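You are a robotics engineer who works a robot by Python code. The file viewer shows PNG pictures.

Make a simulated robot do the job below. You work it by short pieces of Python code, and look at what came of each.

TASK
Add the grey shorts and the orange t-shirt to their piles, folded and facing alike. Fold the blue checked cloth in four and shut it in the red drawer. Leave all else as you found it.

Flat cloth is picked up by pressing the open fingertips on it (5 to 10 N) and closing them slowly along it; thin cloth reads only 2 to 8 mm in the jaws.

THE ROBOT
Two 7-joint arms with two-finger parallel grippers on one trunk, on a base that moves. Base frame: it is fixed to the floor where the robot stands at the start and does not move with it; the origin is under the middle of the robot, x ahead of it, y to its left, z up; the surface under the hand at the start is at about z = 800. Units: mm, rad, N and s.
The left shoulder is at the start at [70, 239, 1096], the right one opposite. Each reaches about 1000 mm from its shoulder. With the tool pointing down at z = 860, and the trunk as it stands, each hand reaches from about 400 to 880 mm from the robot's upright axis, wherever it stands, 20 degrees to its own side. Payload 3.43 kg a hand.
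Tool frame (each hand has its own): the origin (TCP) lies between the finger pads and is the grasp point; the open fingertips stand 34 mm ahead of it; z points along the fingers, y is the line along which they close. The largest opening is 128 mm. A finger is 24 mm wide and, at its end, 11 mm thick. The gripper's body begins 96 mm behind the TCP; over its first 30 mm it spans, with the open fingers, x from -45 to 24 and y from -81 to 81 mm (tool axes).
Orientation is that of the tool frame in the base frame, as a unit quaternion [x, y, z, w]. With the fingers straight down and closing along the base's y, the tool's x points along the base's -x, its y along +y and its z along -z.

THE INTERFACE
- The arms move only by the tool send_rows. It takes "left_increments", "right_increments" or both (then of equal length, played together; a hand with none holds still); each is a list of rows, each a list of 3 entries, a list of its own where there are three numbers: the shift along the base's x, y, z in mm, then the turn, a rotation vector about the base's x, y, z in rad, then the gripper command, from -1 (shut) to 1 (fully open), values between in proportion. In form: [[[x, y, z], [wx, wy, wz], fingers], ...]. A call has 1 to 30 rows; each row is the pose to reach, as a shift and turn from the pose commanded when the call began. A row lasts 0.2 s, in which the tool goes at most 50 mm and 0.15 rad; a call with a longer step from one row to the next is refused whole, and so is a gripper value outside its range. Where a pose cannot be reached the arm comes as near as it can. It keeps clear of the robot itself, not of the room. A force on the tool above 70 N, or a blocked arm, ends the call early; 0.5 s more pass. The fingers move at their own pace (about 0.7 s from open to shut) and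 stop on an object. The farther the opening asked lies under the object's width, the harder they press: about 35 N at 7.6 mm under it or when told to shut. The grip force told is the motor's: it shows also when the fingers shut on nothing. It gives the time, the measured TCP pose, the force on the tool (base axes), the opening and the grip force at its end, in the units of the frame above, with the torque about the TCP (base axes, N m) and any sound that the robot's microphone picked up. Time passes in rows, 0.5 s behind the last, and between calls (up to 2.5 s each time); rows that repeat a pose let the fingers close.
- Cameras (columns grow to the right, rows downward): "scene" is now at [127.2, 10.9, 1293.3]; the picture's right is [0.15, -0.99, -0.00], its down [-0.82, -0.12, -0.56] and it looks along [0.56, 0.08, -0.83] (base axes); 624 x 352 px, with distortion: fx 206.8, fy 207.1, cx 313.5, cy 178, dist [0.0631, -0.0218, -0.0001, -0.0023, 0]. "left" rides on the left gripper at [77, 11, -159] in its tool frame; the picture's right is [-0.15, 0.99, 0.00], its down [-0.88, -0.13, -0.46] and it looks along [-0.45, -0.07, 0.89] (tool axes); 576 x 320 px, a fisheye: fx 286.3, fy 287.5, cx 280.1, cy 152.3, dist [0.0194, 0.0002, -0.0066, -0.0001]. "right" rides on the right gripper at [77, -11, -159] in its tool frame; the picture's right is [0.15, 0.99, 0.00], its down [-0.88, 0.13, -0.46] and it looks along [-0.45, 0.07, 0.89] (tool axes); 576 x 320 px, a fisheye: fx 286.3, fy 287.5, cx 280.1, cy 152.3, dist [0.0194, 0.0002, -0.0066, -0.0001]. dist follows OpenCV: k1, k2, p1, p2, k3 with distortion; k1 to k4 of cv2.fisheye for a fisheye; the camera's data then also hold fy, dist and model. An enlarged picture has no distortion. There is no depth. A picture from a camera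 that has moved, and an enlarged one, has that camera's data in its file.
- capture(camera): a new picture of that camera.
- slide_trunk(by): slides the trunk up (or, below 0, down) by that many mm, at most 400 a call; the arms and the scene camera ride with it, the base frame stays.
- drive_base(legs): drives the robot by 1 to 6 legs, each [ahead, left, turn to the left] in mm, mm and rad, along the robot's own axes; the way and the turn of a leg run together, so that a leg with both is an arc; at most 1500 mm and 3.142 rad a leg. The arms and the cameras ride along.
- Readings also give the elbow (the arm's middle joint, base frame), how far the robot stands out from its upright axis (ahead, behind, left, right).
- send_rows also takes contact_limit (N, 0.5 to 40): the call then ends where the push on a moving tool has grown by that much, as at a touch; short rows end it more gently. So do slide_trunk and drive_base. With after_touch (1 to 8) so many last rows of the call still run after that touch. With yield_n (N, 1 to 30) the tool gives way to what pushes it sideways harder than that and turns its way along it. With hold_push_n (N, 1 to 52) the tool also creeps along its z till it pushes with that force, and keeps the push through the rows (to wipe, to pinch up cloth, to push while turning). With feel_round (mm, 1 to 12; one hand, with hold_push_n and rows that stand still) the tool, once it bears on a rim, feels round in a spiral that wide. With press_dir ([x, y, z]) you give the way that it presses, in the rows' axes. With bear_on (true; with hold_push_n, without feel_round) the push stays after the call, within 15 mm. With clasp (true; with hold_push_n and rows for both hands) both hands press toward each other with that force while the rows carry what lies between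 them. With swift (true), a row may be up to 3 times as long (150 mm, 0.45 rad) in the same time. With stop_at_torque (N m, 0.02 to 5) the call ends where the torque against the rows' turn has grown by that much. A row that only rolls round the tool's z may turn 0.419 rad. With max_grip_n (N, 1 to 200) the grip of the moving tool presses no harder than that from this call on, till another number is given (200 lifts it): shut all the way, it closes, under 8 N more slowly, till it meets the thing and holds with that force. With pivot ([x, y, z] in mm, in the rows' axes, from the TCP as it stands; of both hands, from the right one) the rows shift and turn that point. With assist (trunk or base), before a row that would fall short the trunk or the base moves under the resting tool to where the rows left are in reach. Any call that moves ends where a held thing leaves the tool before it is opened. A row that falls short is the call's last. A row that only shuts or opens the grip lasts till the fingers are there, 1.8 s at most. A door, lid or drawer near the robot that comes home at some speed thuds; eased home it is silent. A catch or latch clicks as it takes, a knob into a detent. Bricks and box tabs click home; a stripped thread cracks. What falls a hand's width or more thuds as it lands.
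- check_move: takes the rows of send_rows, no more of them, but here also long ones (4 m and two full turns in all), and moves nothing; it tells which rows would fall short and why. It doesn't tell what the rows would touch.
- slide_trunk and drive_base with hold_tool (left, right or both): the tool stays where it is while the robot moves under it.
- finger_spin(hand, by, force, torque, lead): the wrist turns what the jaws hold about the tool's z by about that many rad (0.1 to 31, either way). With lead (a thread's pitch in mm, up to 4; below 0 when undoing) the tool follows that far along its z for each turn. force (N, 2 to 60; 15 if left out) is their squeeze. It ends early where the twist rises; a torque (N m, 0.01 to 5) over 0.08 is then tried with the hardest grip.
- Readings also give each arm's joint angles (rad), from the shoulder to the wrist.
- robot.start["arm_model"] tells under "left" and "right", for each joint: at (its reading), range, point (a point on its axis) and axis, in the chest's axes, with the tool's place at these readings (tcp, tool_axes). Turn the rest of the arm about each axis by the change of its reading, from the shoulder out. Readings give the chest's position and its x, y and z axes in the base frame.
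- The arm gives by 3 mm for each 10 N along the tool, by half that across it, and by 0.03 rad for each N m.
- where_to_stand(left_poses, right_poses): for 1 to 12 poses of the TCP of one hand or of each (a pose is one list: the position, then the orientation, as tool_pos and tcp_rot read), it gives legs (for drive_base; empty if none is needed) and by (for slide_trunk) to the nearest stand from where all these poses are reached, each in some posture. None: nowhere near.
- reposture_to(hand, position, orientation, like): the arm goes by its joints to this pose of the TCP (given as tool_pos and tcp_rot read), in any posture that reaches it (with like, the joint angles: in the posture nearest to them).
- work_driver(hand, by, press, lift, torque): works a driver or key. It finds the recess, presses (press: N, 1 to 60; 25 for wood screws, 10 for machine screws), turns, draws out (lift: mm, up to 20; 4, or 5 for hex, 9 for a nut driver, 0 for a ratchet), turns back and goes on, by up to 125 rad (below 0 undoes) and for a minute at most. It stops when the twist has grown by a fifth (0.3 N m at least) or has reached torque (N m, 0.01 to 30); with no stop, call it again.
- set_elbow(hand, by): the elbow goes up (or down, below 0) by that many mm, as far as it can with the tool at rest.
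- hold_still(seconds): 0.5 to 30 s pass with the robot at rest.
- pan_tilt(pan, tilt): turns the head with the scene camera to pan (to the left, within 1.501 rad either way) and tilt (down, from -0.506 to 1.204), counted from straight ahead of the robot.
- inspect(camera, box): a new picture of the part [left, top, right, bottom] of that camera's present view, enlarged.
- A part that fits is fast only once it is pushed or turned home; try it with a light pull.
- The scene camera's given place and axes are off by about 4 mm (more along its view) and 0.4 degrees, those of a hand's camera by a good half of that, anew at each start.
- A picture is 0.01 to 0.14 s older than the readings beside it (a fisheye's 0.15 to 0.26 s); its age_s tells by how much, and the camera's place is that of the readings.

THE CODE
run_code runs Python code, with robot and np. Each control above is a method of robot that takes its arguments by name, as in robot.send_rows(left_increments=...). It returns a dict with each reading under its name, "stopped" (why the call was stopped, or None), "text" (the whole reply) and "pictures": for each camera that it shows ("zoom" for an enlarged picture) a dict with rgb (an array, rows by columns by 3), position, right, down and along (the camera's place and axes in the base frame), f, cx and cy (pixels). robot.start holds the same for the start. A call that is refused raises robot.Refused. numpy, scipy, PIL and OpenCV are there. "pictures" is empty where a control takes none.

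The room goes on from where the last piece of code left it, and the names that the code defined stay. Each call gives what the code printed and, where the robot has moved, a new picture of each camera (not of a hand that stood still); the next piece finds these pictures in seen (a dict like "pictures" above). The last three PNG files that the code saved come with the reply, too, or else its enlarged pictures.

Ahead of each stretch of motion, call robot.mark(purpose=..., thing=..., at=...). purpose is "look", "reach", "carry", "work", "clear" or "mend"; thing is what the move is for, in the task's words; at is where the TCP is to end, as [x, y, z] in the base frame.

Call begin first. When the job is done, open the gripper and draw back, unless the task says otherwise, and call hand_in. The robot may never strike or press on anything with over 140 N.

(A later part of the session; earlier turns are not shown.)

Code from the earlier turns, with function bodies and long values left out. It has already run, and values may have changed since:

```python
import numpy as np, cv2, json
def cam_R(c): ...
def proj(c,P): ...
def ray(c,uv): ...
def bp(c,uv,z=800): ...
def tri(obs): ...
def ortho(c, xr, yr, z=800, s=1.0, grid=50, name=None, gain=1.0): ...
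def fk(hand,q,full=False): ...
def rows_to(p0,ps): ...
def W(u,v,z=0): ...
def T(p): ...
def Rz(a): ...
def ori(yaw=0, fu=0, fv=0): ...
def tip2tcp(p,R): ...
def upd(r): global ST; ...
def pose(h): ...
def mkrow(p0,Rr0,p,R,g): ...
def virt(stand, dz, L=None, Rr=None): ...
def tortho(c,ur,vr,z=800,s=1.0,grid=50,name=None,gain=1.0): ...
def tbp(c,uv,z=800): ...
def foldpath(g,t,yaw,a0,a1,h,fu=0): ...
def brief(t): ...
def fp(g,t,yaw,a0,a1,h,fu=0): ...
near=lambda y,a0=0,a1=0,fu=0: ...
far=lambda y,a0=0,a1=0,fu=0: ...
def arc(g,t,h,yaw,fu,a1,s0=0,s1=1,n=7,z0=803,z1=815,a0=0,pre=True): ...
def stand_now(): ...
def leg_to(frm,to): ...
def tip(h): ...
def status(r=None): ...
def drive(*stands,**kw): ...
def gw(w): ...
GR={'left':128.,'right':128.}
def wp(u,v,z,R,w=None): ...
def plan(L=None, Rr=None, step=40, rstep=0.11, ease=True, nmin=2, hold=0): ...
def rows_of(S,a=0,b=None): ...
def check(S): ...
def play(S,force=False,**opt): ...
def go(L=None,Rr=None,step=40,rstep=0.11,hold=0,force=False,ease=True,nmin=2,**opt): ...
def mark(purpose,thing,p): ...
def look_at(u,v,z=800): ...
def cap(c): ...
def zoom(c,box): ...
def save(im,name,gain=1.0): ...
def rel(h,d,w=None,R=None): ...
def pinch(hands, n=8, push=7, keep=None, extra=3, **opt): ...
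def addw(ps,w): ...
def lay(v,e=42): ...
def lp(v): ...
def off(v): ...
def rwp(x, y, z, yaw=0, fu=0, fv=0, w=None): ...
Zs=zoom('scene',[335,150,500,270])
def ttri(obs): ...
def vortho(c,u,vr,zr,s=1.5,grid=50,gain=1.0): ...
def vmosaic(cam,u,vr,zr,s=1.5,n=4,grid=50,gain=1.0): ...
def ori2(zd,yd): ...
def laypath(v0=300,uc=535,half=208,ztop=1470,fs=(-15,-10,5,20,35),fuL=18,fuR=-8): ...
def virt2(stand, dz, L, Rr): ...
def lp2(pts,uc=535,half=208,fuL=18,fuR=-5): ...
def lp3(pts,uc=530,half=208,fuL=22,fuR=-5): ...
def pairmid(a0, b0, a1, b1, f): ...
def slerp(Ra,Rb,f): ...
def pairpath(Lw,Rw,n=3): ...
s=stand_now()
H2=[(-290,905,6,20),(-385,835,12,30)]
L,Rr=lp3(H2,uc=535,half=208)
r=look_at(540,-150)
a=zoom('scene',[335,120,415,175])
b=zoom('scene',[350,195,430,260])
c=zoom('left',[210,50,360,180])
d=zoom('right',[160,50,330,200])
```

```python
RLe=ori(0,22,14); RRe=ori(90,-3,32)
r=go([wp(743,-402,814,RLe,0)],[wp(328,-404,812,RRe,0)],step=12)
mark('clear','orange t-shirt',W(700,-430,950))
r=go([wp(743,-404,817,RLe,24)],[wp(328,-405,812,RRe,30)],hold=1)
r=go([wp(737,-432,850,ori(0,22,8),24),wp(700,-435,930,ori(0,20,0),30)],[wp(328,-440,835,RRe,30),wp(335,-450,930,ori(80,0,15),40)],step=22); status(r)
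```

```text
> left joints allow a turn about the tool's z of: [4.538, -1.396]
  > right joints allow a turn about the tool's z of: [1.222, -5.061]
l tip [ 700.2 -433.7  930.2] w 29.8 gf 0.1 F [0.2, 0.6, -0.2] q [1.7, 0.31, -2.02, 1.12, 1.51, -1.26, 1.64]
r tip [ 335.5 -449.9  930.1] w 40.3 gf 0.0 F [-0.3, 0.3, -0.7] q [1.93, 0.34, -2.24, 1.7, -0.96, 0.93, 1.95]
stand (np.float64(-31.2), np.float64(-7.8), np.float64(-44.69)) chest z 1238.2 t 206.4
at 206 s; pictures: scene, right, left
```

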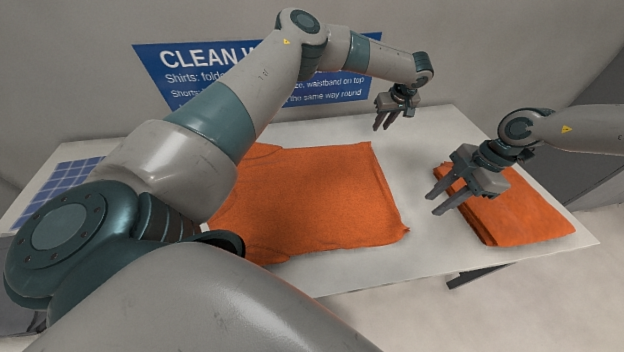

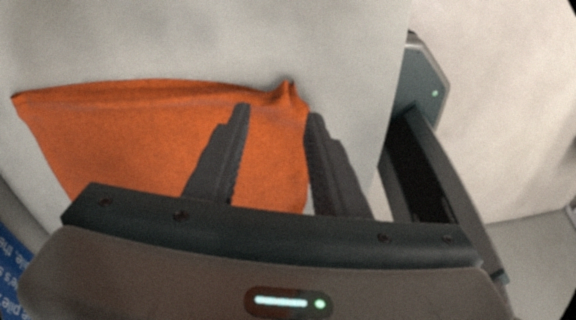

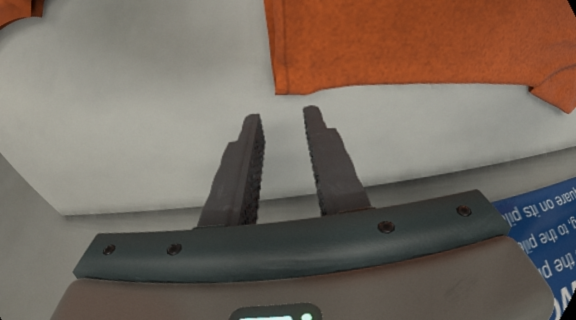

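```python
mark('reach','orange t-shirt',W(660,200,900))
r=drive((-70,-85,0)); status(r)
r=go([wp(640,230,1000,ori(-20,8),45),wp(560,300,1020,ori(-90,0),50)],[wp(530,-350,990,ori(-165,0),45),wp(560,-470,1020,ori(-90,0),50)],rstep=0.135); status(r)
r=look_at(500,-85)
def mosaic(cam,ur,vr,z=803,s=1.3,nu=2,nv=2,grid=50,gain=1.15,name=None):
    c=cap(cam); out=tortho(c,ur,vr,z,s,grid=0); us=np.linspace(ur[1],ur[0],nu+1); vs=np.linspace(vr[1],vr[0],nv+1); H,Wd=c['rgb'].shape[:2]
    for a,b in zip(us[:-1],us[1:]):
        for e,f in zip(vs[:-1],vs[1:]):
            uv=proj(c,np.array([W(u,v,z) for u in(a,b) for v in(e,f)]))
            if uv.min()<-5000: continue
            box=[max(0,uv[:,0].min()-2),max(0,uv[:,1].min()-2),min(Wd,uv[:,0].max()+2),min(H,uv[:,1].max()+2)]
            if box[2]-box[0]<5 or box[3]-box[1]<5: continue
            zc=zoom(cam,box); im=tortho(zc,ur,vr,z,s,grid=0)
            sl=(slice(int((ur[1]-a)*s),int((ur[1]-b)*s)),slice(int((vr[1]-e)*s),int((vr[1]-f)*s)))
            m=cv2.erode((im.max(2)>3).astype(np.uint8),np.ones((5,5)))[sl]>0; out[sl][m]=im[sl][m]
    im=np.clip(out*float(gain),0,255).astype(np.uint8); ov=im.copy()
    for x in range(int(np.ceil(ur[0]/grid))*grid,int(ur[1])+1,grid): v=int(round((ur[1]-x)*s)); cv2.line(ov,(0,v),(im.shape[1],v),(0,255,255),1)
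    for y in range(int(np.ceil(vr[0]/grid))*grid,int(vr[1])+1,grid): u=int(round((vr[1]-y)*s)); cv2.line(ov,(u,0),(u,im.shape[0]),(0,255,255),1)
    im=cv2.addWeighted(ov,0.2,im,0.8,0)
    for x in range(int(np.ceil(ur[0]/grid))*grid,int(ur[1])+1,grid): cv2.putText(im,str(x),(2,int(round((ur[1]-x)*s))-2),0,0.4,(0,0,160),1,cv2.LINE_AA)
    for y in range(int(np.ceil(vr[0]/grid))*grid,int(vr[1])+1,grid): cv2.putText(im,str(y),(int(round((vr[1]-y)*s))-12,11),0,0.38,(0,0,160),1,cv2.LINE_AA)
    if name: save(im,name)
    return im
im=mosaic('scene',(220,900),(-480,330),s=1.5,name='o1.png')
```

```text
l tip [745.8 140.  929.7] w 29.8 gf 0.1 F [-0.4, 1.1, -0.2] q [1.7, 0.31, -2.02, 1.12, 1.51, -1.26, 1.64]
r tip [ 503.3 -132.4  929.7] w 40.3 gf 0.0 F [-0.7, 0.2, -0.4] q [1.93, 0.34, -2.24, 1.7, -0.96, 0.94, 1.95]
stand (np.float64(-65.2), np.float64(-82.5), np.float64(1.32)) chest z 1238.2 t 209.0
  > left joints allow a turn about the tool's z of: [2.094, -4.014]
  > right joints allow a turn about the tool's z of: [4.014, -2.094]
l tip [ 560.5  299.7 1019.8] w 48.7 gf 0.1 F [-0.2, -0.2, -0.4] q [1.88, 0.91, -1.89, 1.62, 1.75, -1.49, -0.92]
r tip [ 559.4 -470.2 1020.2] w 49.3 gf 0.0 F [0.5, -0.3, -0.3] q [2.01, 0.93, -2.08, 1.66, -1.33, 1.4, -0.91]
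stand (np.float64(-65.1), np.float64(-82.5), np.float64(1.2)) chest z 1237.4 t 214.5
at 216 s; pictures: scene, right, left, o1.png
```

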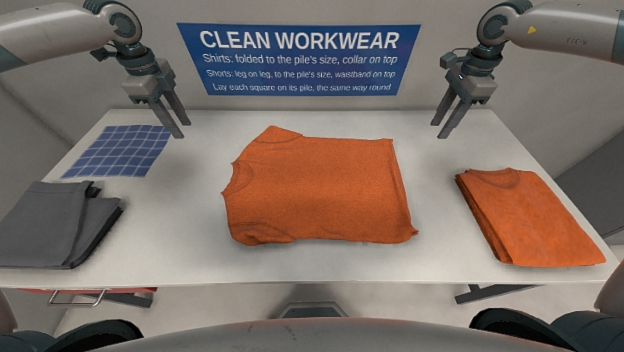

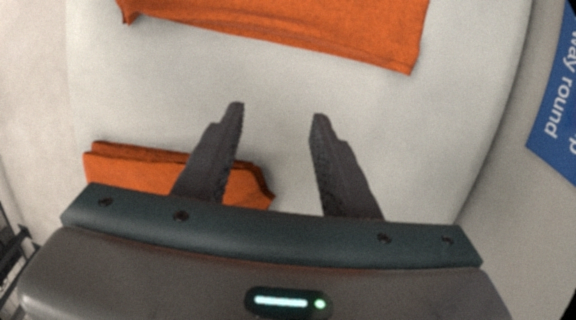

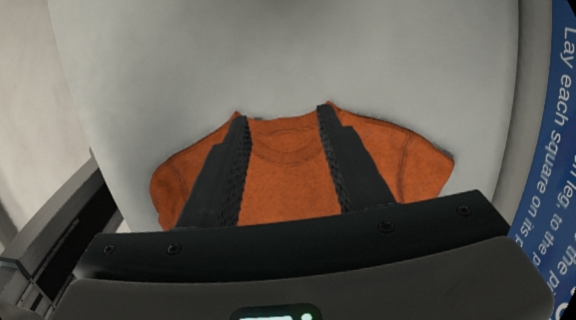

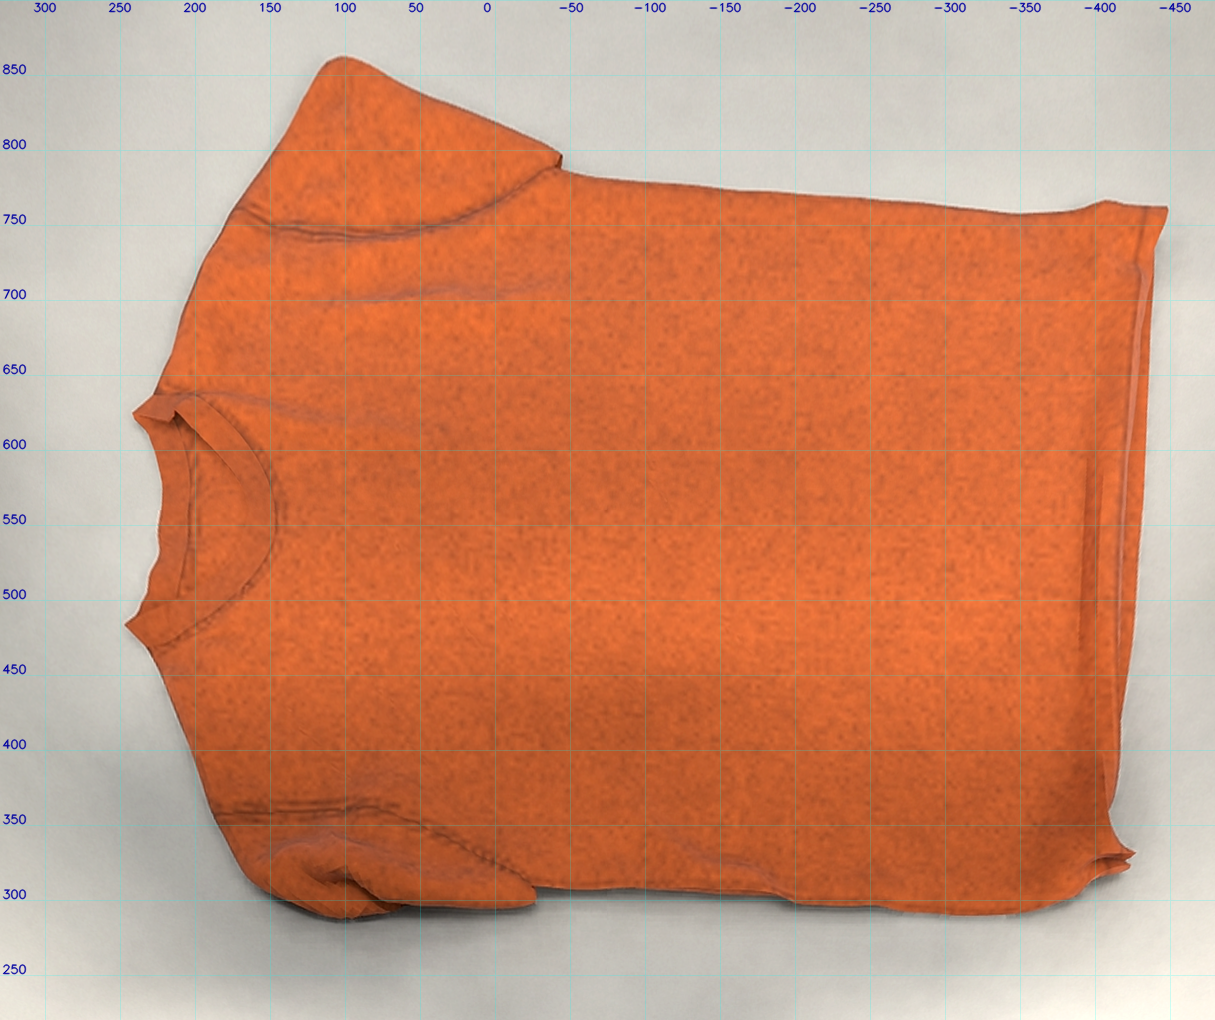

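```python
YW=-90-3.1   # closing across the shirt
def sidefold(gl,gr,sgn,lean_end,h=185):
    # sgn=+1: far side (outward is +u)
    o=np.array([np.cos(np.radians(-3.1)),np.sin(np.radians(-3.1))])*sgn; al=np.array([np.sin(np.radians(3.1)),np.cos(np.radians(3.1))])
    def P(g,s,d,z,st,f,w=0): 
        q=np.array(g)+o*d+al*s*st; return wp(q[0],q[1],z,ori(YW,f),w)
    up=[(-10,825,3,0),(-80,900,7,0),(-150,803+h,8,0)]
    dn=[(-135,950,8,0),(-90,885,7,lean_end*0.4),(-40,838,5,lean_end*0.8),(3,813,1,lean_end)]
    mk=lambda seq:([P(gl,1,*x) for x in seq],[P(gr,-1,*x) for x in seq])
    return mk(up),mk(dn),P
gl,gr=(693,186),(660,-412)
up,dn,P=sidefold(gl,gr,1,-8)
Rp=ori(YW)
print(check(plan([wp(*gl,803,Rp,50)]+up[0]+dn[0]+[P(gl,1,40,815,0,-5)],[wp(*gr,803,Rp,50)]+up[1]+dn[1]+[P(gr,-1,40,815,0,-5)])))
mark('reach','orange t-shirt',wp(*gl,803,Rp)[0])
r=go([wp(680,195,880,Rp,50),wp(*gl,816,Rp,50)],[wp(650,-418,880,Rp,50),wp(*gr,816,Rp,50)]); status(r)
im1=tortho(seen['left'],(600,790),(110,270),z=803,s=3,grid=20,gain=1.4); im2=tortho(seen['right'],(570,760),(-490,-330),z=803,s=3,grid=20,gain=1.2); save(np.hstack([im1,im2]),'o1.png')
```

```text
l[30] is stretched 6.0/0.0
  > left joints allow a turn about the tool's z of: [1.745, -4.189]
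  > right joints allow a turn about the tool's z of: [4.014, -1.92]
l tip [692.9 186.3 816.2] w 48.7 gf 0.0 F [0.1, 0.2, -0.1] q [1.49, 0.44, -1.88, 0.98, 1.7, -1.24, -1.11]
r tip [ 659.5 -411.4  816.3] w 49.3 gf 0.0 F [0.5, 0.0, 0.1] q [1.6, 0.62, -2.08, 1.21, -1.36, 1.11, -0.97]
stand (np.float64(-65.1), np.float64(-82.5), np.float64(1.2)) chest z 1238.1 t 219.0
at 219 s; pictures: scene, right, left, o1.png
```

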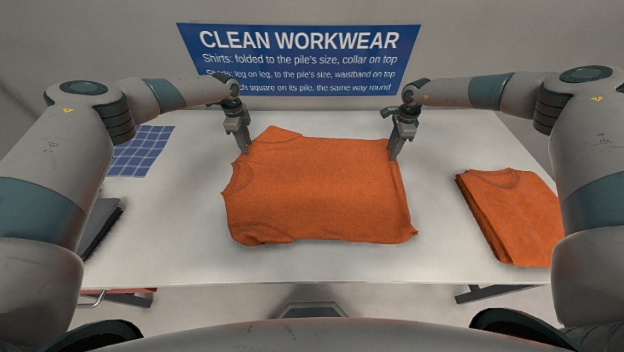

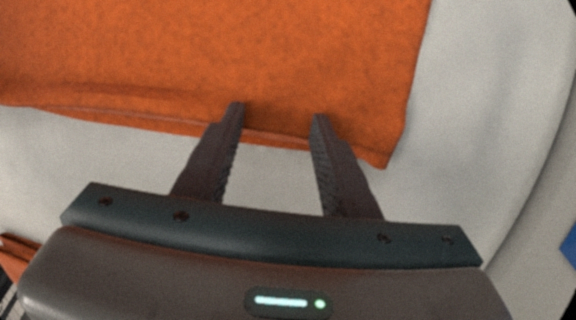

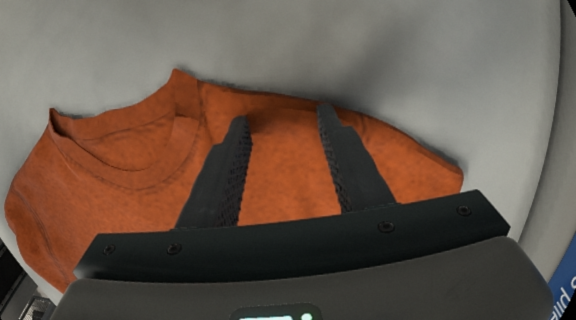

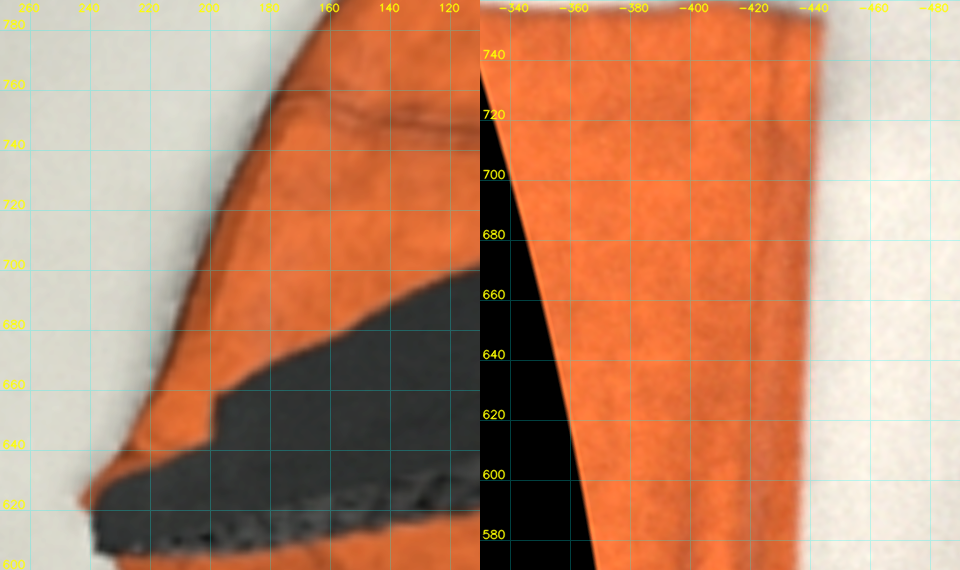

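```python
gl,gr=(693,186),(660,-416)
def press(L=None,Rr=None,z=803,push=7,n=4):
    S={}
    for h,g in(('left',L),('right',Rr)):
        if g is None: continue
        R=pose(h)[1] if len(g)<3 else g[2]; w=GR[h]
        S[h]=[wp(g[0],g[1],z+5,R,w),wp(g[0],g[1],z+1,R,w)]+[wp(g[0],g[1],z,R,w)]*n
    return play(S,hold_push_n=push,press_dir=[0,0,-1])
r=press((*gl,Rp),(*gr,Rp),z=802.5); status(r)
r=pinch(['left','right'],n=7,extra=2); status(r)
up,dn,P=sidefold(gl,gr,1,-8)
mark('work','orange t-shirt',dn[0][-1][0])
r=go(up[0],up[1],step=24,hold=1); status(r)
save(zoom('scene',[200,100,430,250]),'z1.png',1.15)
```

```text
> left joints allow a turn about the tool's z of: [1.745, -4.189]
  > right joints allow a turn about the tool's z of: [4.014, -1.92]
l tip [692.7 185.5 802.4] w 48.7 gf 0.7 F [-0.9, 2.1, 9.7] q [1.46, 0.43, -1.87, 0.96, 1.69, -1.23, -1.12]
r tip [ 660.8 -415.1  802.1] w 49.3 gf 0.1 F [0.0, 0.5, 9.3] q [1.56, 0.61, -2.08, 1.16, -1.36, 1.1, -0.99]
stand (np.float64(-65.2), np.float64(-82.5), np.float64(1.2)) chest z 1238.1 t 220.5
  > left joints allow a turn about the tool's z of: [1.745, -4.189]
  > right joints allow a turn about the tool's z of: [4.014, -1.92]
l tip [693.2 185.2 802.7] w 7.8 gf 4.4 F [-0.7, -0.1, 6.1] q [1.46, 0.44, -1.86, 0.96, 1.68, -1.23, -1.12]
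r tip [ 660.8 -415.5  802.2] w 6.8 gf 4.0 F [0.5, -0.9, 6.5] q [1.56, 0.61, -2.07, 1.17, -1.36, 1.1, -0.98]
stand (np.float64(-65.1), np.float64(-82.5), np.float64(1.2)) chest z 1238.2 t 228.6
  > left joints allow a turn about the tool's z of: [2.269, -3.665]
  > right joints allow a turn about the tool's z of: [3.665, -2.269]
l tip [543.  202.5 984.3] w 3.4 gf 29.4 F [-0.3, -1.3, -0.9] q [1.8, 0.8, -1.86, 1.76, 1.7, -1.42, -0.71]
r tip [ 509.3 -416.1  984.3] w 3.7 gf 34.7 F [-0.2, 1.2, -0.8] q [1.97, 0.94, -2.08, 1.89, -1.4, 1.33, -0.63]
stand (np.float64(-65.1), np.float64(-82.5), np.float64(1.2)) chest z 1237.4 t 232.1
at 232 s; pictures: scene, right, left, z1.png
```

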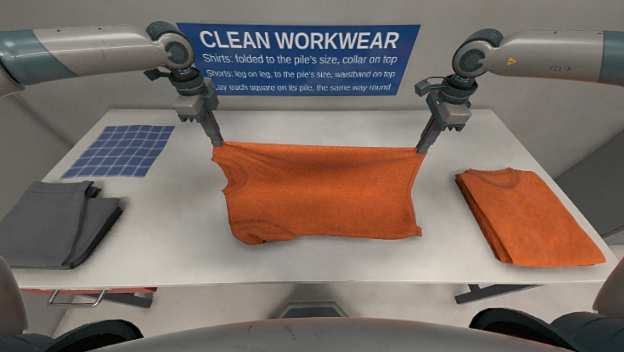

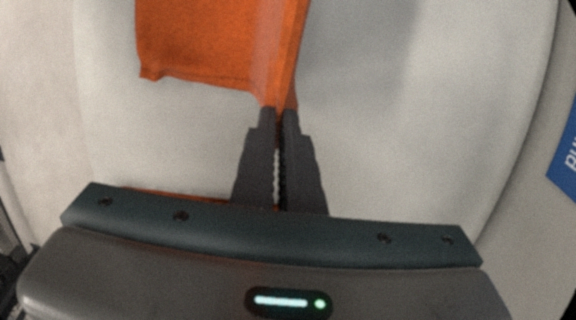

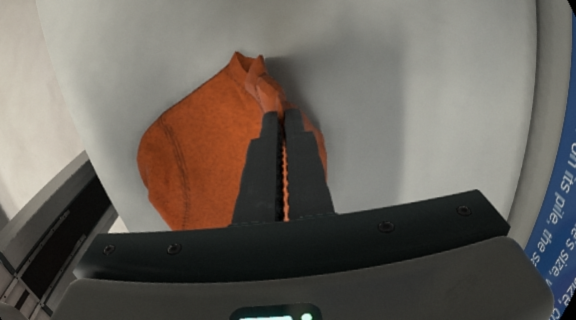

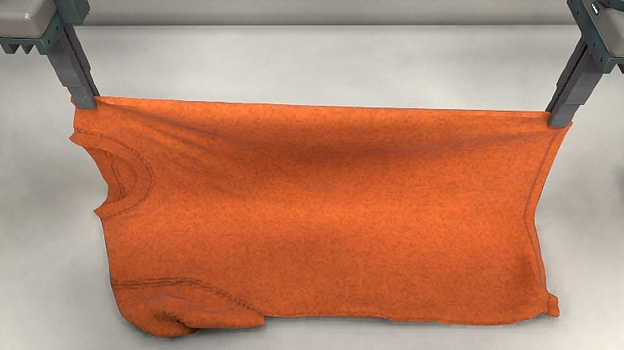

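```python
c=zoom('left',[215,40,375,230]); d=zoom('right',[200,0,380,150]); save(np.hstack([c['rgb'],d['rgb']]),'z2.png',1.3)
print(tbp(seen['left'],[(327,160),(327,170)],803))
```

```text
[[586.8  64.  803. ]
 [584.8  46.7 803. ]]
at 232 s; pictures: z2.png
```

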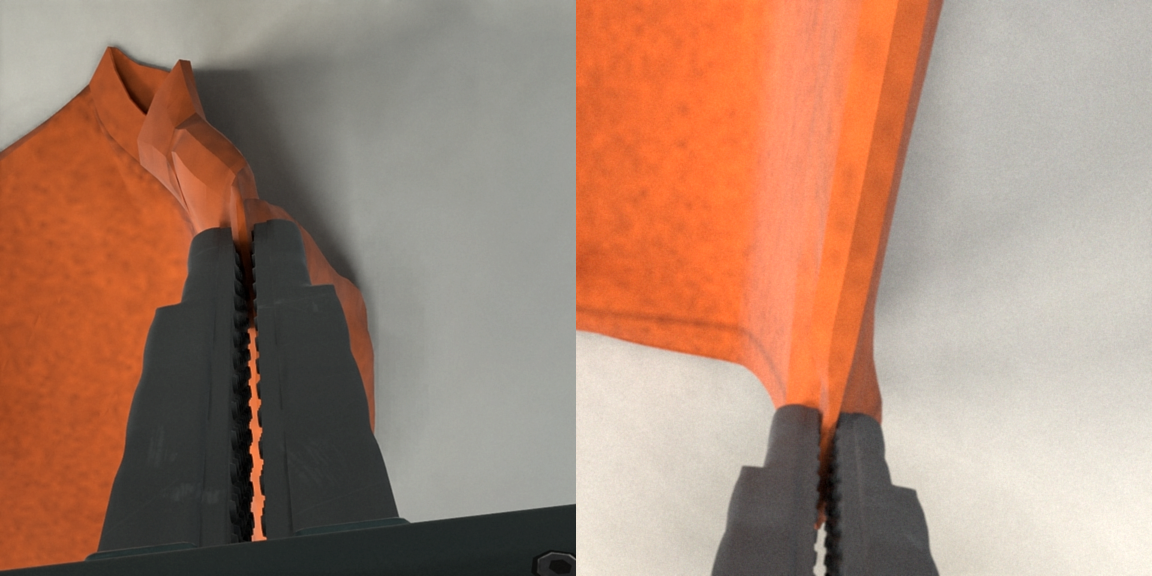

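```python
dnp=[(-150,958,8,0),(-108,911,7,0),(-58,861,6,-3),(-16,826,4,-6),(5,812,2,-8)]
r=go([P(gl,1,*x) for x in dnp],[P(gr,-1,*x) for x in dnp],step=20); status(r)
mark('clear','orange t-shirt',W(720,186,880))
offp=[(6,813,2,-5,20),(38,815,2,2,22),(40,880,2,4,40)]
r=go([P(gl,1,*offp[0])],[P(gr,-1,*offp[0])],hold=1)
r=go([P(gl,1,*x) for x in offp[1:]]+[wp(560,215,940,Rp,50)],[P(gr,-1,*x) for x in offp[1:]]+[wp(540,-430,940,Rp,50)],step=24); status(r)
im=mosaic('scene',(220,800),(-480,330),s=1.5,name='o1.png')
```

```text
> left joints allow a turn about the tool's z of: [1.571, -4.363]
  > right joints allow a turn about the tool's z of: [4.189, -1.745]
l tip [699.1 187.5 811.9] w 3.4 gf 29.2 F [0.0, -0.2, 0.0] q [1.42, 0.29, -1.81, 0.61, 1.76, -1.43, -1.33]
r tip [ 664.8 -418.7  812. ] w 3.7 gf 35.1 F [-0.8, 0.3, 0.7] q [1.53, 0.52, -2.03, 0.94, -1.25, 1.29, -1.15]
stand (np.float64(-65.2), np.float64(-82.5), np.float64(1.2)) chest z 1238.4 t 236.4
  > left joints allow a turn about the tool's z of: [2.094, -3.84]
  > right joints allow a turn about the tool's z of: [3.665, -2.269]
l tip [560.1 215.7 940. ] w 50.8 gf 0.0 F [0.1, -0.2, -0.1] q [1.74, 0.79, -1.9, 1.69, 1.67, -1.35, -0.77]
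r tip [ 539.8 -429.8  940.4] w 49.9 gf 0.0 F [0.1, -0.8, -0.3] q [1.9, 0.91, -2.12, 1.78, -1.44, 1.25, -0.7]
stand (np.float64(-65.1), np.float64(-82.5), np.float64(1.2)) chest z 1237.5 t 242.2
at 242 s; pictures: scene, right, left, o1.png
```

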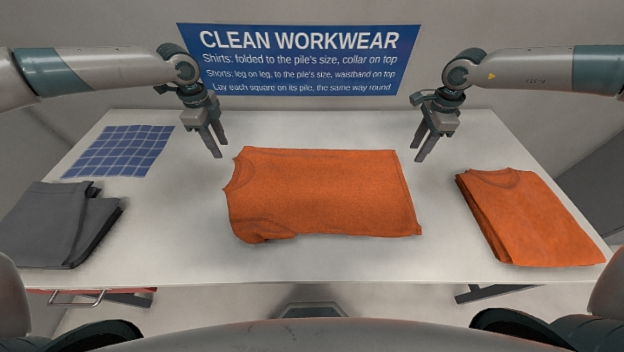

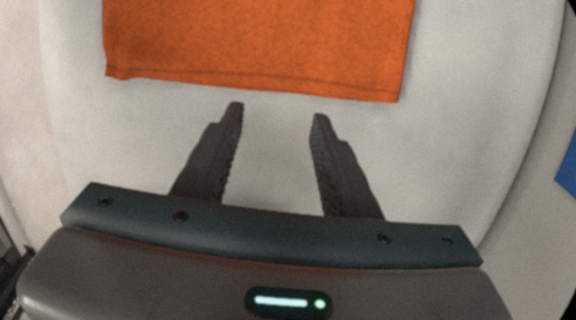

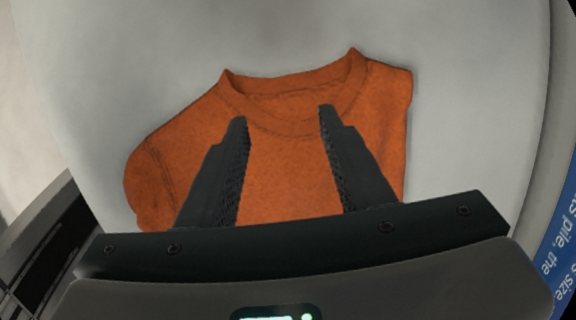

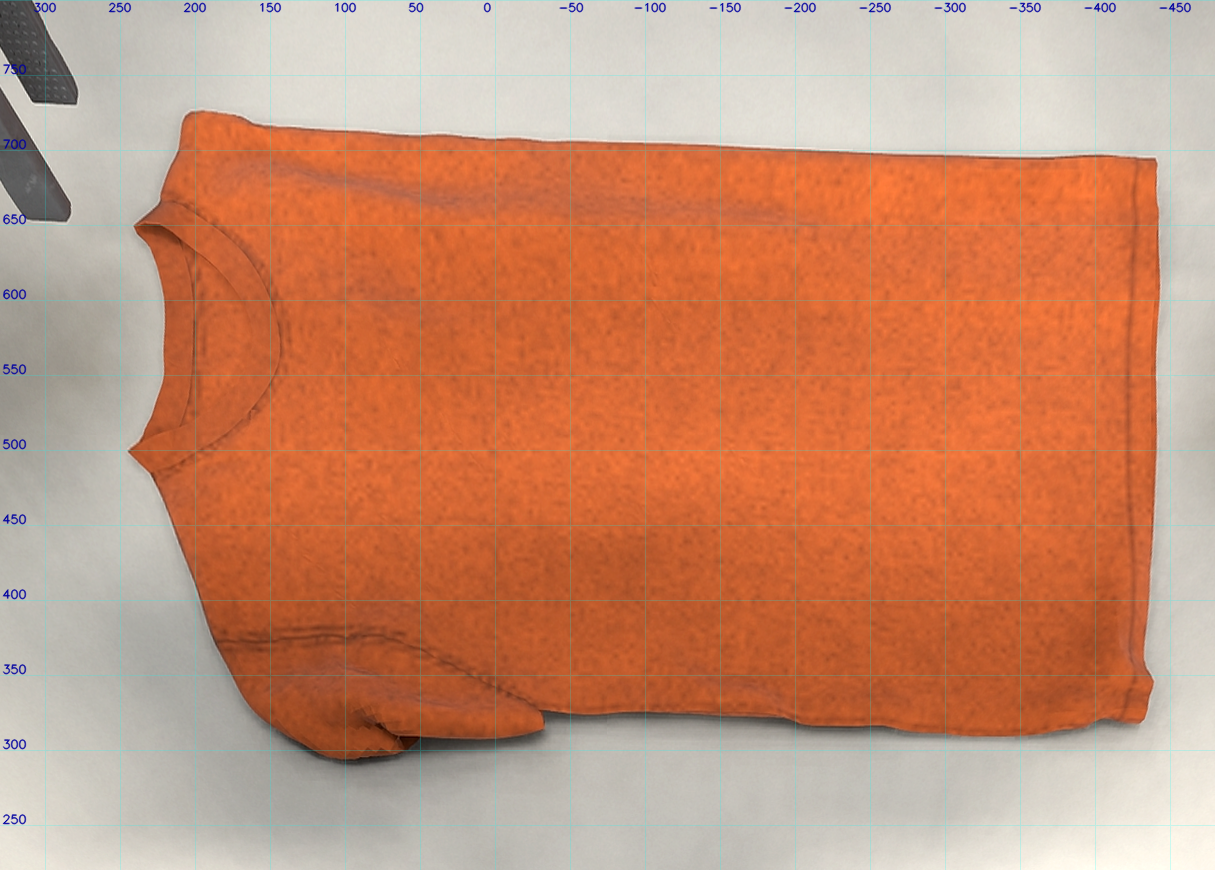

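```python
YW=-92
def mkP(sgn,ang=1.9):
    o=np.array([np.cos(np.radians(-ang)),np.sin(np.radians(-ang))])*sgn; al=np.array([np.sin(np.radians(ang)),np.cos(np.radians(ang))])
    def P(g,s,d,z,st,f,w=0):
        q=np.array(g)+o*d+al*s*st; return wp(q[0],q[1],z,ori(YW,f),w)
    return P
P=mkP(-1); gl,gr=(434,187),(414,-416); Rp=ori(YW)
upp=[(-12,825,3,0),(-88,900,7,0),(-160,980,8,0)]
dnp=[(-155,958,8,0),(-110,911,7,4),(-60,861,6,10),(-20,826,4,16),(-2,814,2,20)]
offp=[(-4,817,2,20,20),(32,818,2,8,22),(36,880,2,0,40)]
seq=upp+dnp+offp
print(check(plan([wp(*gl,803,Rp,50)]+[P(gl,1,*x) for x in seq],[wp(*gr,803,Rp,50)]+[P(gr,-1,*x) for x in seq])))
mark('reach','orange t-shirt',wp(*gl,803,Rp)[0])
r=go([wp(450,190,870,Rp,50),wp(*gl,816,Rp,50)],[wp(430,-418,870,Rp,50),wp(*gr,816,Rp,50)])
r=press((*gl,Rp),(*gr,Rp),z=802.8); status(r)
r=pinch(['left','right'],n=7,extra=2); status(r)
mark('work','orange t-shirt',P(gl,1,*dnp[-1])[0])
r=go([P(gl,1,*x) for x in upp],[P(gr,-1,*x) for x in upp],step=24,hold=1); status(r)
save(zoom('scene',[200,100,430,250]),'z1.png',1.15)
```

```text
OK
  > left joints allow a turn about the tool's z of: [2.618, -3.491]
  > right joints allow a turn about the tool's z of: [3.491, -2.618]
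l tip [433.9 186.8 802.4] w 48.0 gf 1.1 F [0.4, 1.7, 9.3] q [1.54, 0.85, -2.02, 2.04, 1.32, -1.16, -0.38]
r tip [ 414.  -415.5  802.1] w 49.9 gf 0.1 F [-0.5, -0.9, 9.5] q [1.65, 1.01, -2.18, 2.09, -1.83, 1.08, -0.39]
stand (np.float64(-65.2), np.float64(-82.5), np.float64(1.2)) chest z 1238.6 t 245.6
  > left joints allow a turn about the tool's z of: [2.618, -3.491]
  > right joints allow a turn about the tool's z of: [3.491, -2.618]
l tip [434.  186.5 802.5] w 6.5 gf 3.5 F [-0.3, 0.0, 7.2] q [1.54, 0.86, -2.02, 2.04, 1.31, -1.16, -0.38]
r tip [ 414.6 -415.   802.2] w 7.8 gf 4.4 F [0.5, -0.8, 7.4] q [1.65, 1.01, -2.18, 2.09, -1.83, 1.08, -0.39]
stand (np.float64(-65.1), np.float64(-82.5), np.float64(1.2)) chest z 1238.7 t 253.6
  > left joints allow a turn about the tool's z of: [2.094, -3.84]
  > right joints allow a turn about the tool's z of: [3.84, -2.094]
l tip [594.6 189.4 977.7] w 3.7 gf 34.8 F [-0.3, -1.0, -0.4] q [1.77, 0.69, -1.86, 1.56, 1.73, -1.42, -0.79]
r tip [ 573.4 -429.6  977.8] w 4.0 gf 32.4 F [0.1, 0.5, -0.9] q [1.88, 0.87, -2.01, 1.65, -1.39, 1.36, -0.79]
stand (np.float64(-65.1), np.float64(-82.5), np.float64(1.2)) chest z 1238.3 t 256.9
at 257 s; pictures: scene, right, left, z1.png
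```

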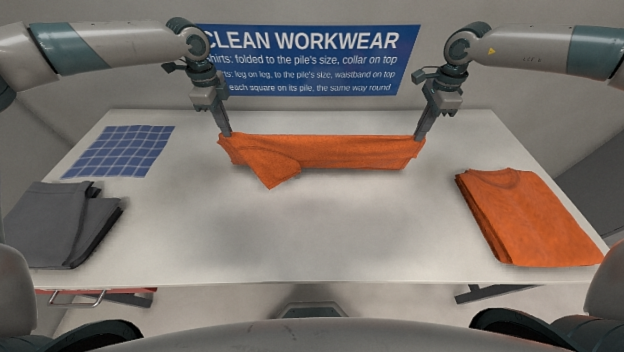

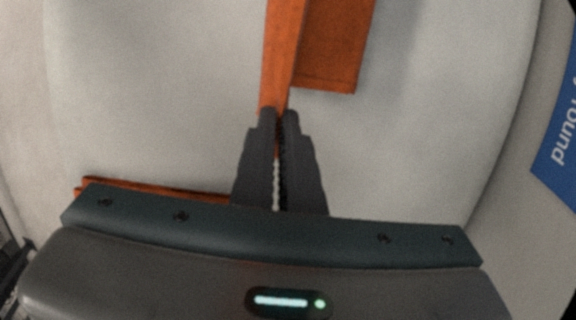

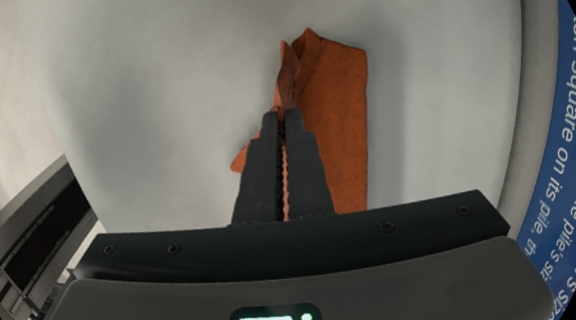

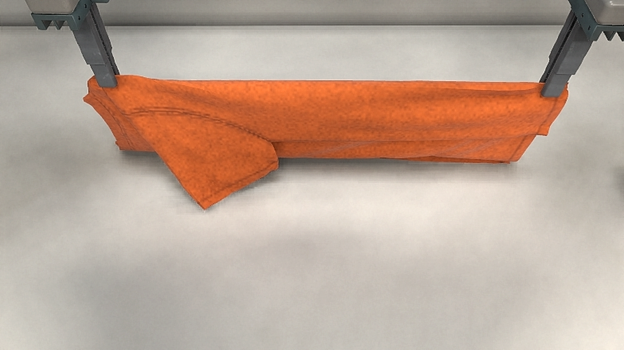

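```python
a=zoom('scene',[225,140,315,200]); b=zoom('left',[205,125,265,185]); save(a,'z1.png',1.15); save(b,'z2.png',1.5)
print(ttri([(seen['scene'],(268.5,189)),(seen['left'],(231,168))]))
```

```text
(array([496.4,  72.3, 807.6]), [2.1, 2.1])
at 257 s; pictures: z1.png, z2.png
```

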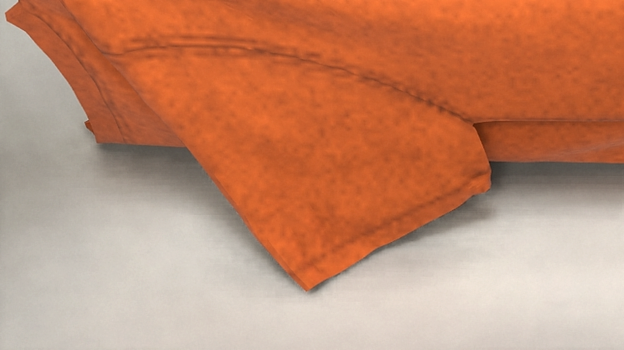

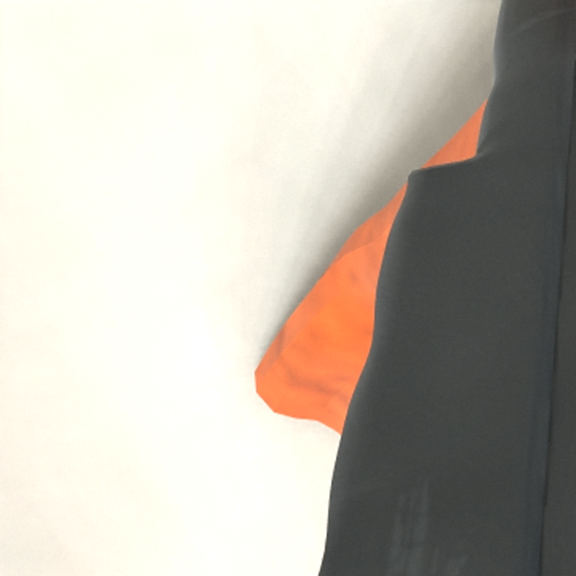

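```python
r=go([P(gl,1,-188,1020,8,0)],[P(gr,-1,-180,1000,8,0)],step=14,hold=3); status(r)
c=cap('scene'); l=cap('left'); save(zoom('scene',[200,100,430,250]),'z1.png',1.15)
```

```text
> left joints allow a turn about the tool's z of: [2.094, -4.014]
  > right joints allow a turn about the tool's z of: [4.014, -2.094]
l tip [ 622.   189.4 1019.7] w 3.7 gf 35.2 F [-0.1, -1.0, -0.9] q [1.81, 0.65, -1.82, 1.44, 1.76, -1.48, -0.86]
r tip [ 593.8 -430.3  999.8] w 4.0 gf 32.1 F [-0.3, 1.1, -0.6] q [1.89, 0.83, -1.99, 1.57, -1.36, 1.4, -0.85]
stand (np.float64(-65.1), np.float64(-82.5), np.float64(1.2)) chest z 1238.2 t 259.9
at 260 s; pictures: scene, right, left, z1.png
```

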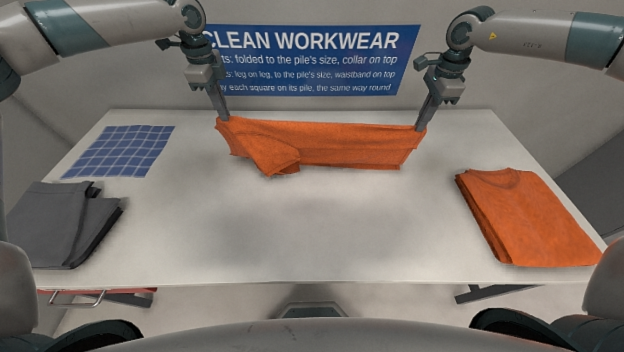

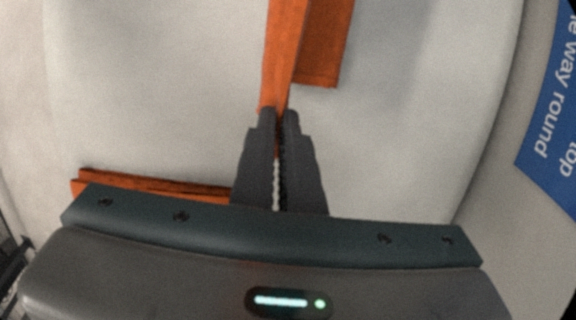

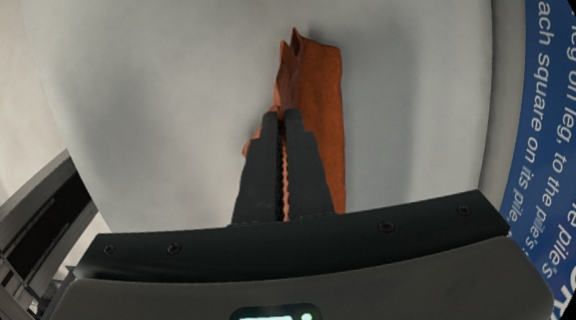

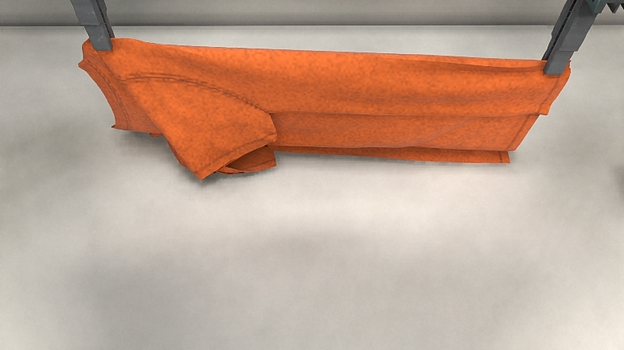

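```python
dl=[(-165,978,8,0)]+[(-110,915,7,4),(-60,864,6,10),(-20,829,4,16),(-3,817,2,20)]
dr=[(-160,968,8,0)]+[(-110,913,7,4),(-60,862,6,10),(-20,827,4,16),(-3,815,2,20)]
r=go([P(gl,1,*x) for x in dl],[P(gr,-1,*x) for x in dr],step=20); status(r)
mark('clear','orange t-shirt',W(400,187,880))
offp=[(-5,820,2,20,20),(32,820,2,8,22),(36,880,2,0,40)]
r=go([P(gl,1,*offp[0])],[P(gr,-1,*offp[0])],hold=1)
r=go([P(gl,1,*x) for x in offp[1:]]+[wp(440,240,990,ori(-70),60)],[P(gr,-1,*x) for x in offp[1:]]+[wp(440,-440,990,ori(-70),60)],step=24); status(r)
im=mosaic('scene',(320,800),(-480,330),z=808,s=1.5,name='o1.png')
```

```text
> left joints allow a turn about the tool's z of: [3.142, -4.014]
  > right joints allow a turn about the tool's z of: [3.316, -3.142]
l tip [436.9 189.2 817.4] w 3.7 gf 34.9 F [0.2, 1.0, 0.6] q [1.48, 0.96, -2.02, 2.29, 0.79, -1.18, -0.08]
r tip [ 416.7 -417.8  814.8] w 4.0 gf 32.1 F [0.9, -0.9, 0.5] q [1.53, 1.16, -2.12, 2.34, -2.39, 1.1, -0.08]
stand (np.float64(-65.1), np.float64(-82.6), np.float64(1.2)) chest z 1238.8 t 263.8
  > left joints allow a turn about the tool's z of: [2.793, -3.142]
  > right joints allow a turn about the tool's z of: [4.014, -1.92]
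l tip [440.5 239.1 990.4] w 58.9 gf 0.1 F [-0.1, 0.4, -0.5] q [1.87, 1.02, -1.89, 2.09, 1.68, -1.44, -0.2]
r tip [ 439.6 -439.9  990. ] w 58.9 gf 0.1 F [-0.1, 0.0, -0.1] q [1.94, 1.12, -1.96, 2.1, -1.47, 1.44, -0.96]
stand (np.float64(-65.1), np.float64(-82.5), np.float64(1.2)) chest z 1238.3 t 268.5
at 269 s; pictures: scene, right, left, o1.png
```

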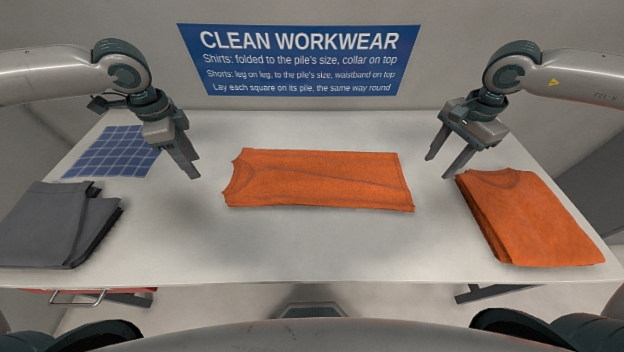

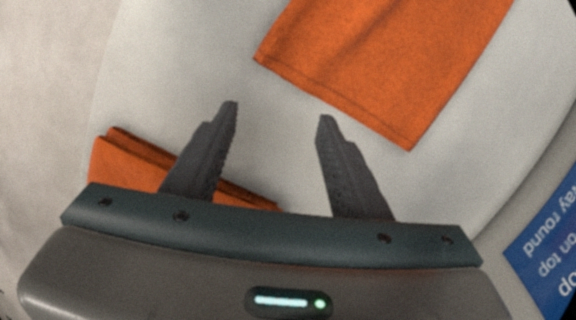

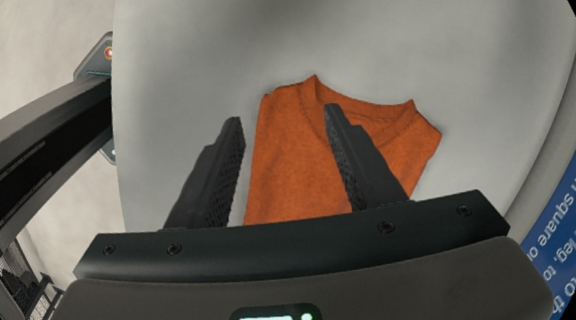

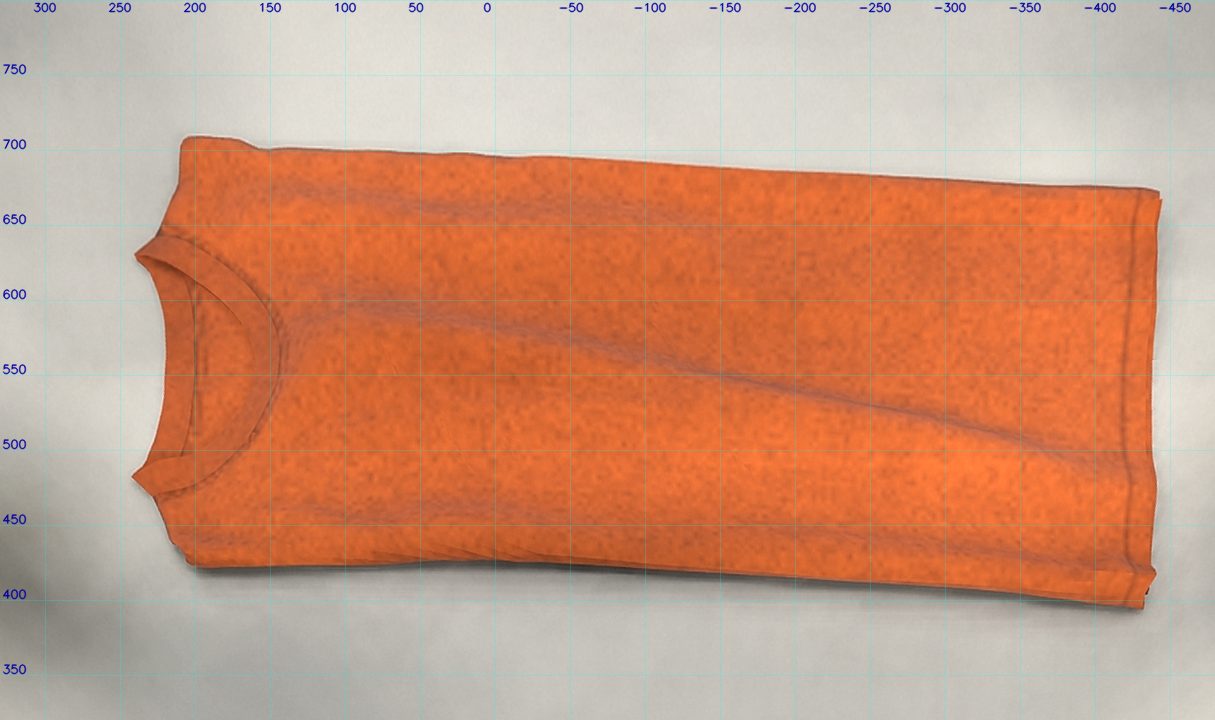

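```python
print('cabinet foot',tbp(Zs,[(571,253),(624,243),(624,205)],0))
Rc=ori(-2.6); gl,gr=(438,-114.6),(672,-125.4)
Lq=[wp(440,60,960,ori(-25),62),wp(*gl,860,Rc,62),wp(*gl,804,Rc,62),wp(*gl,1190,Rc,62)]
Rq=[wp(620,-260,960,ori(-25),62),wp(*gr,860,Rc,62),wp(*gr,804,Rc,62),wp(*gr,1190,Rc,62)]
print(check(plan(Lq,Rq)))
def layS(v,e=40): return [wp(575,v,1190,ori(-90,22),0),wp(560,v,1145,ori(-90,24),0),wp(400,v,995,ori(-90,32),0),wp(300,v,900,ori(-90,e-3),0),wp(250,v,852,ori(-90,e),0),wp(205,v,885,ori(-90,e-6),0)]
for stand in [(-270,-767,0),(-240,-767,0),(-250,-700,-8),(-250,-640,-14)]:
    print(stand,[virt2(stand,dz,layS(-650),layS(-884)) for dz in (0,-80)])
```

```text
cabinet foot [[  578.5 -1932.6     0. ]
 [  574.7 -2089.4     0. ]
 [  672.3 -2203.2     0. ]]
OK
(-270, -767, 0) ['l[30] joint 4 at its end (1 is at  4.0/0.0', 'l[29,30] joint 4 at its end (1 is at  18.0/0.035 | r[29,30] joint 4 at its end (1 is at  11.0/0.017']
(-240, -767, 0) ['l[29,30] joint 4 at its end (1 is at  5.0/0.0 | r[30] joint 4 at its end (1 is at  30.0/0.052', 'l[28,29,30] joint 4 at its end (1 is at  36.0/0.017 | r[28,29,30] joint 4 at its end (1 is at  30.0/0.0']
(-250, -700, -8) ['l[30] joint 4 at its end (1 is at  22.0/0.035 | r[30] joint 4 at its end (1 is at  6.0/0.0', 'l[28,29,30] joint 4 at its end (1 is at  25.0/0.0 | r[29,30] joint 4 at its end (1 is at  19.0/0.035']
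(-250, -640, -14) ['OK', 'l[29,30] joint 4 at its end (1 is at  16.0/0.017 | r[12,13,14,15,30] is stretched 14.0/0.017']
at 269 s; pictures: scene
```

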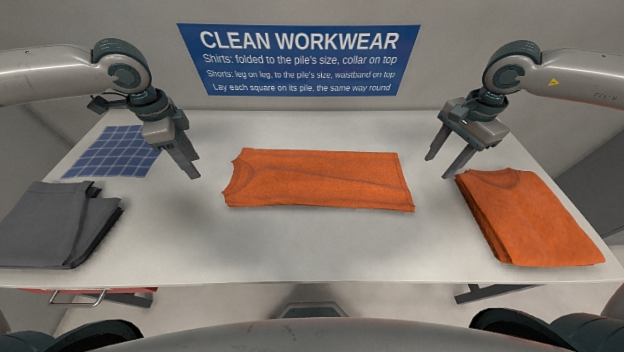

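```python
mark('reach','orange t-shirt',wp(*gl,804,Rc)[0])
r=go([wp(440,60,960,ori(-25),62),wp(*gl,860,Rc,62),wp(*gl,826,Rc,62)],[wp(620,-260,960,ori(-25),62),wp(*gr,860,Rc,62),wp(*gr,826,Rc,62)]); status(r)
l=cap('left'); rr=cap('right')
im1=tortho(l,(380,520),(-200,-30),z=810,s=3,grid=20,gain=1.4); im2=tortho(rr,(590,730),(-210,-40),z=810,s=3,grid=20,gain=1.2); save(np.hstack([im1,im2]),'o1.png')
```

```text
> left joints allow a turn about the tool's z of: [4.538, -1.396]
  > right joints allow a turn about the tool's z of: [5.411, -0.698]
l tip [ 437.6 -113.8  825.6] w 62.0 gf 0.1 F [0.0, 0.4, 0.2] q [1.57, 0.16, -1.96, 1.81, 1.47, -1.2, 1.61]
r tip [ 672.4 -125.8  825.1] w 62.0 gf 0.0 F [-0.3, -0.2, -0.1] q [1.5, 0.15, -1.87, 1.0, -1.46, 1.26, -2.23]
stand (np.float64(-65.2), np.float64(-82.5), np.float64(1.2)) chest z 1238.7 t 272.3
at 272 s; pictures: scene, right, left, o1.png
```

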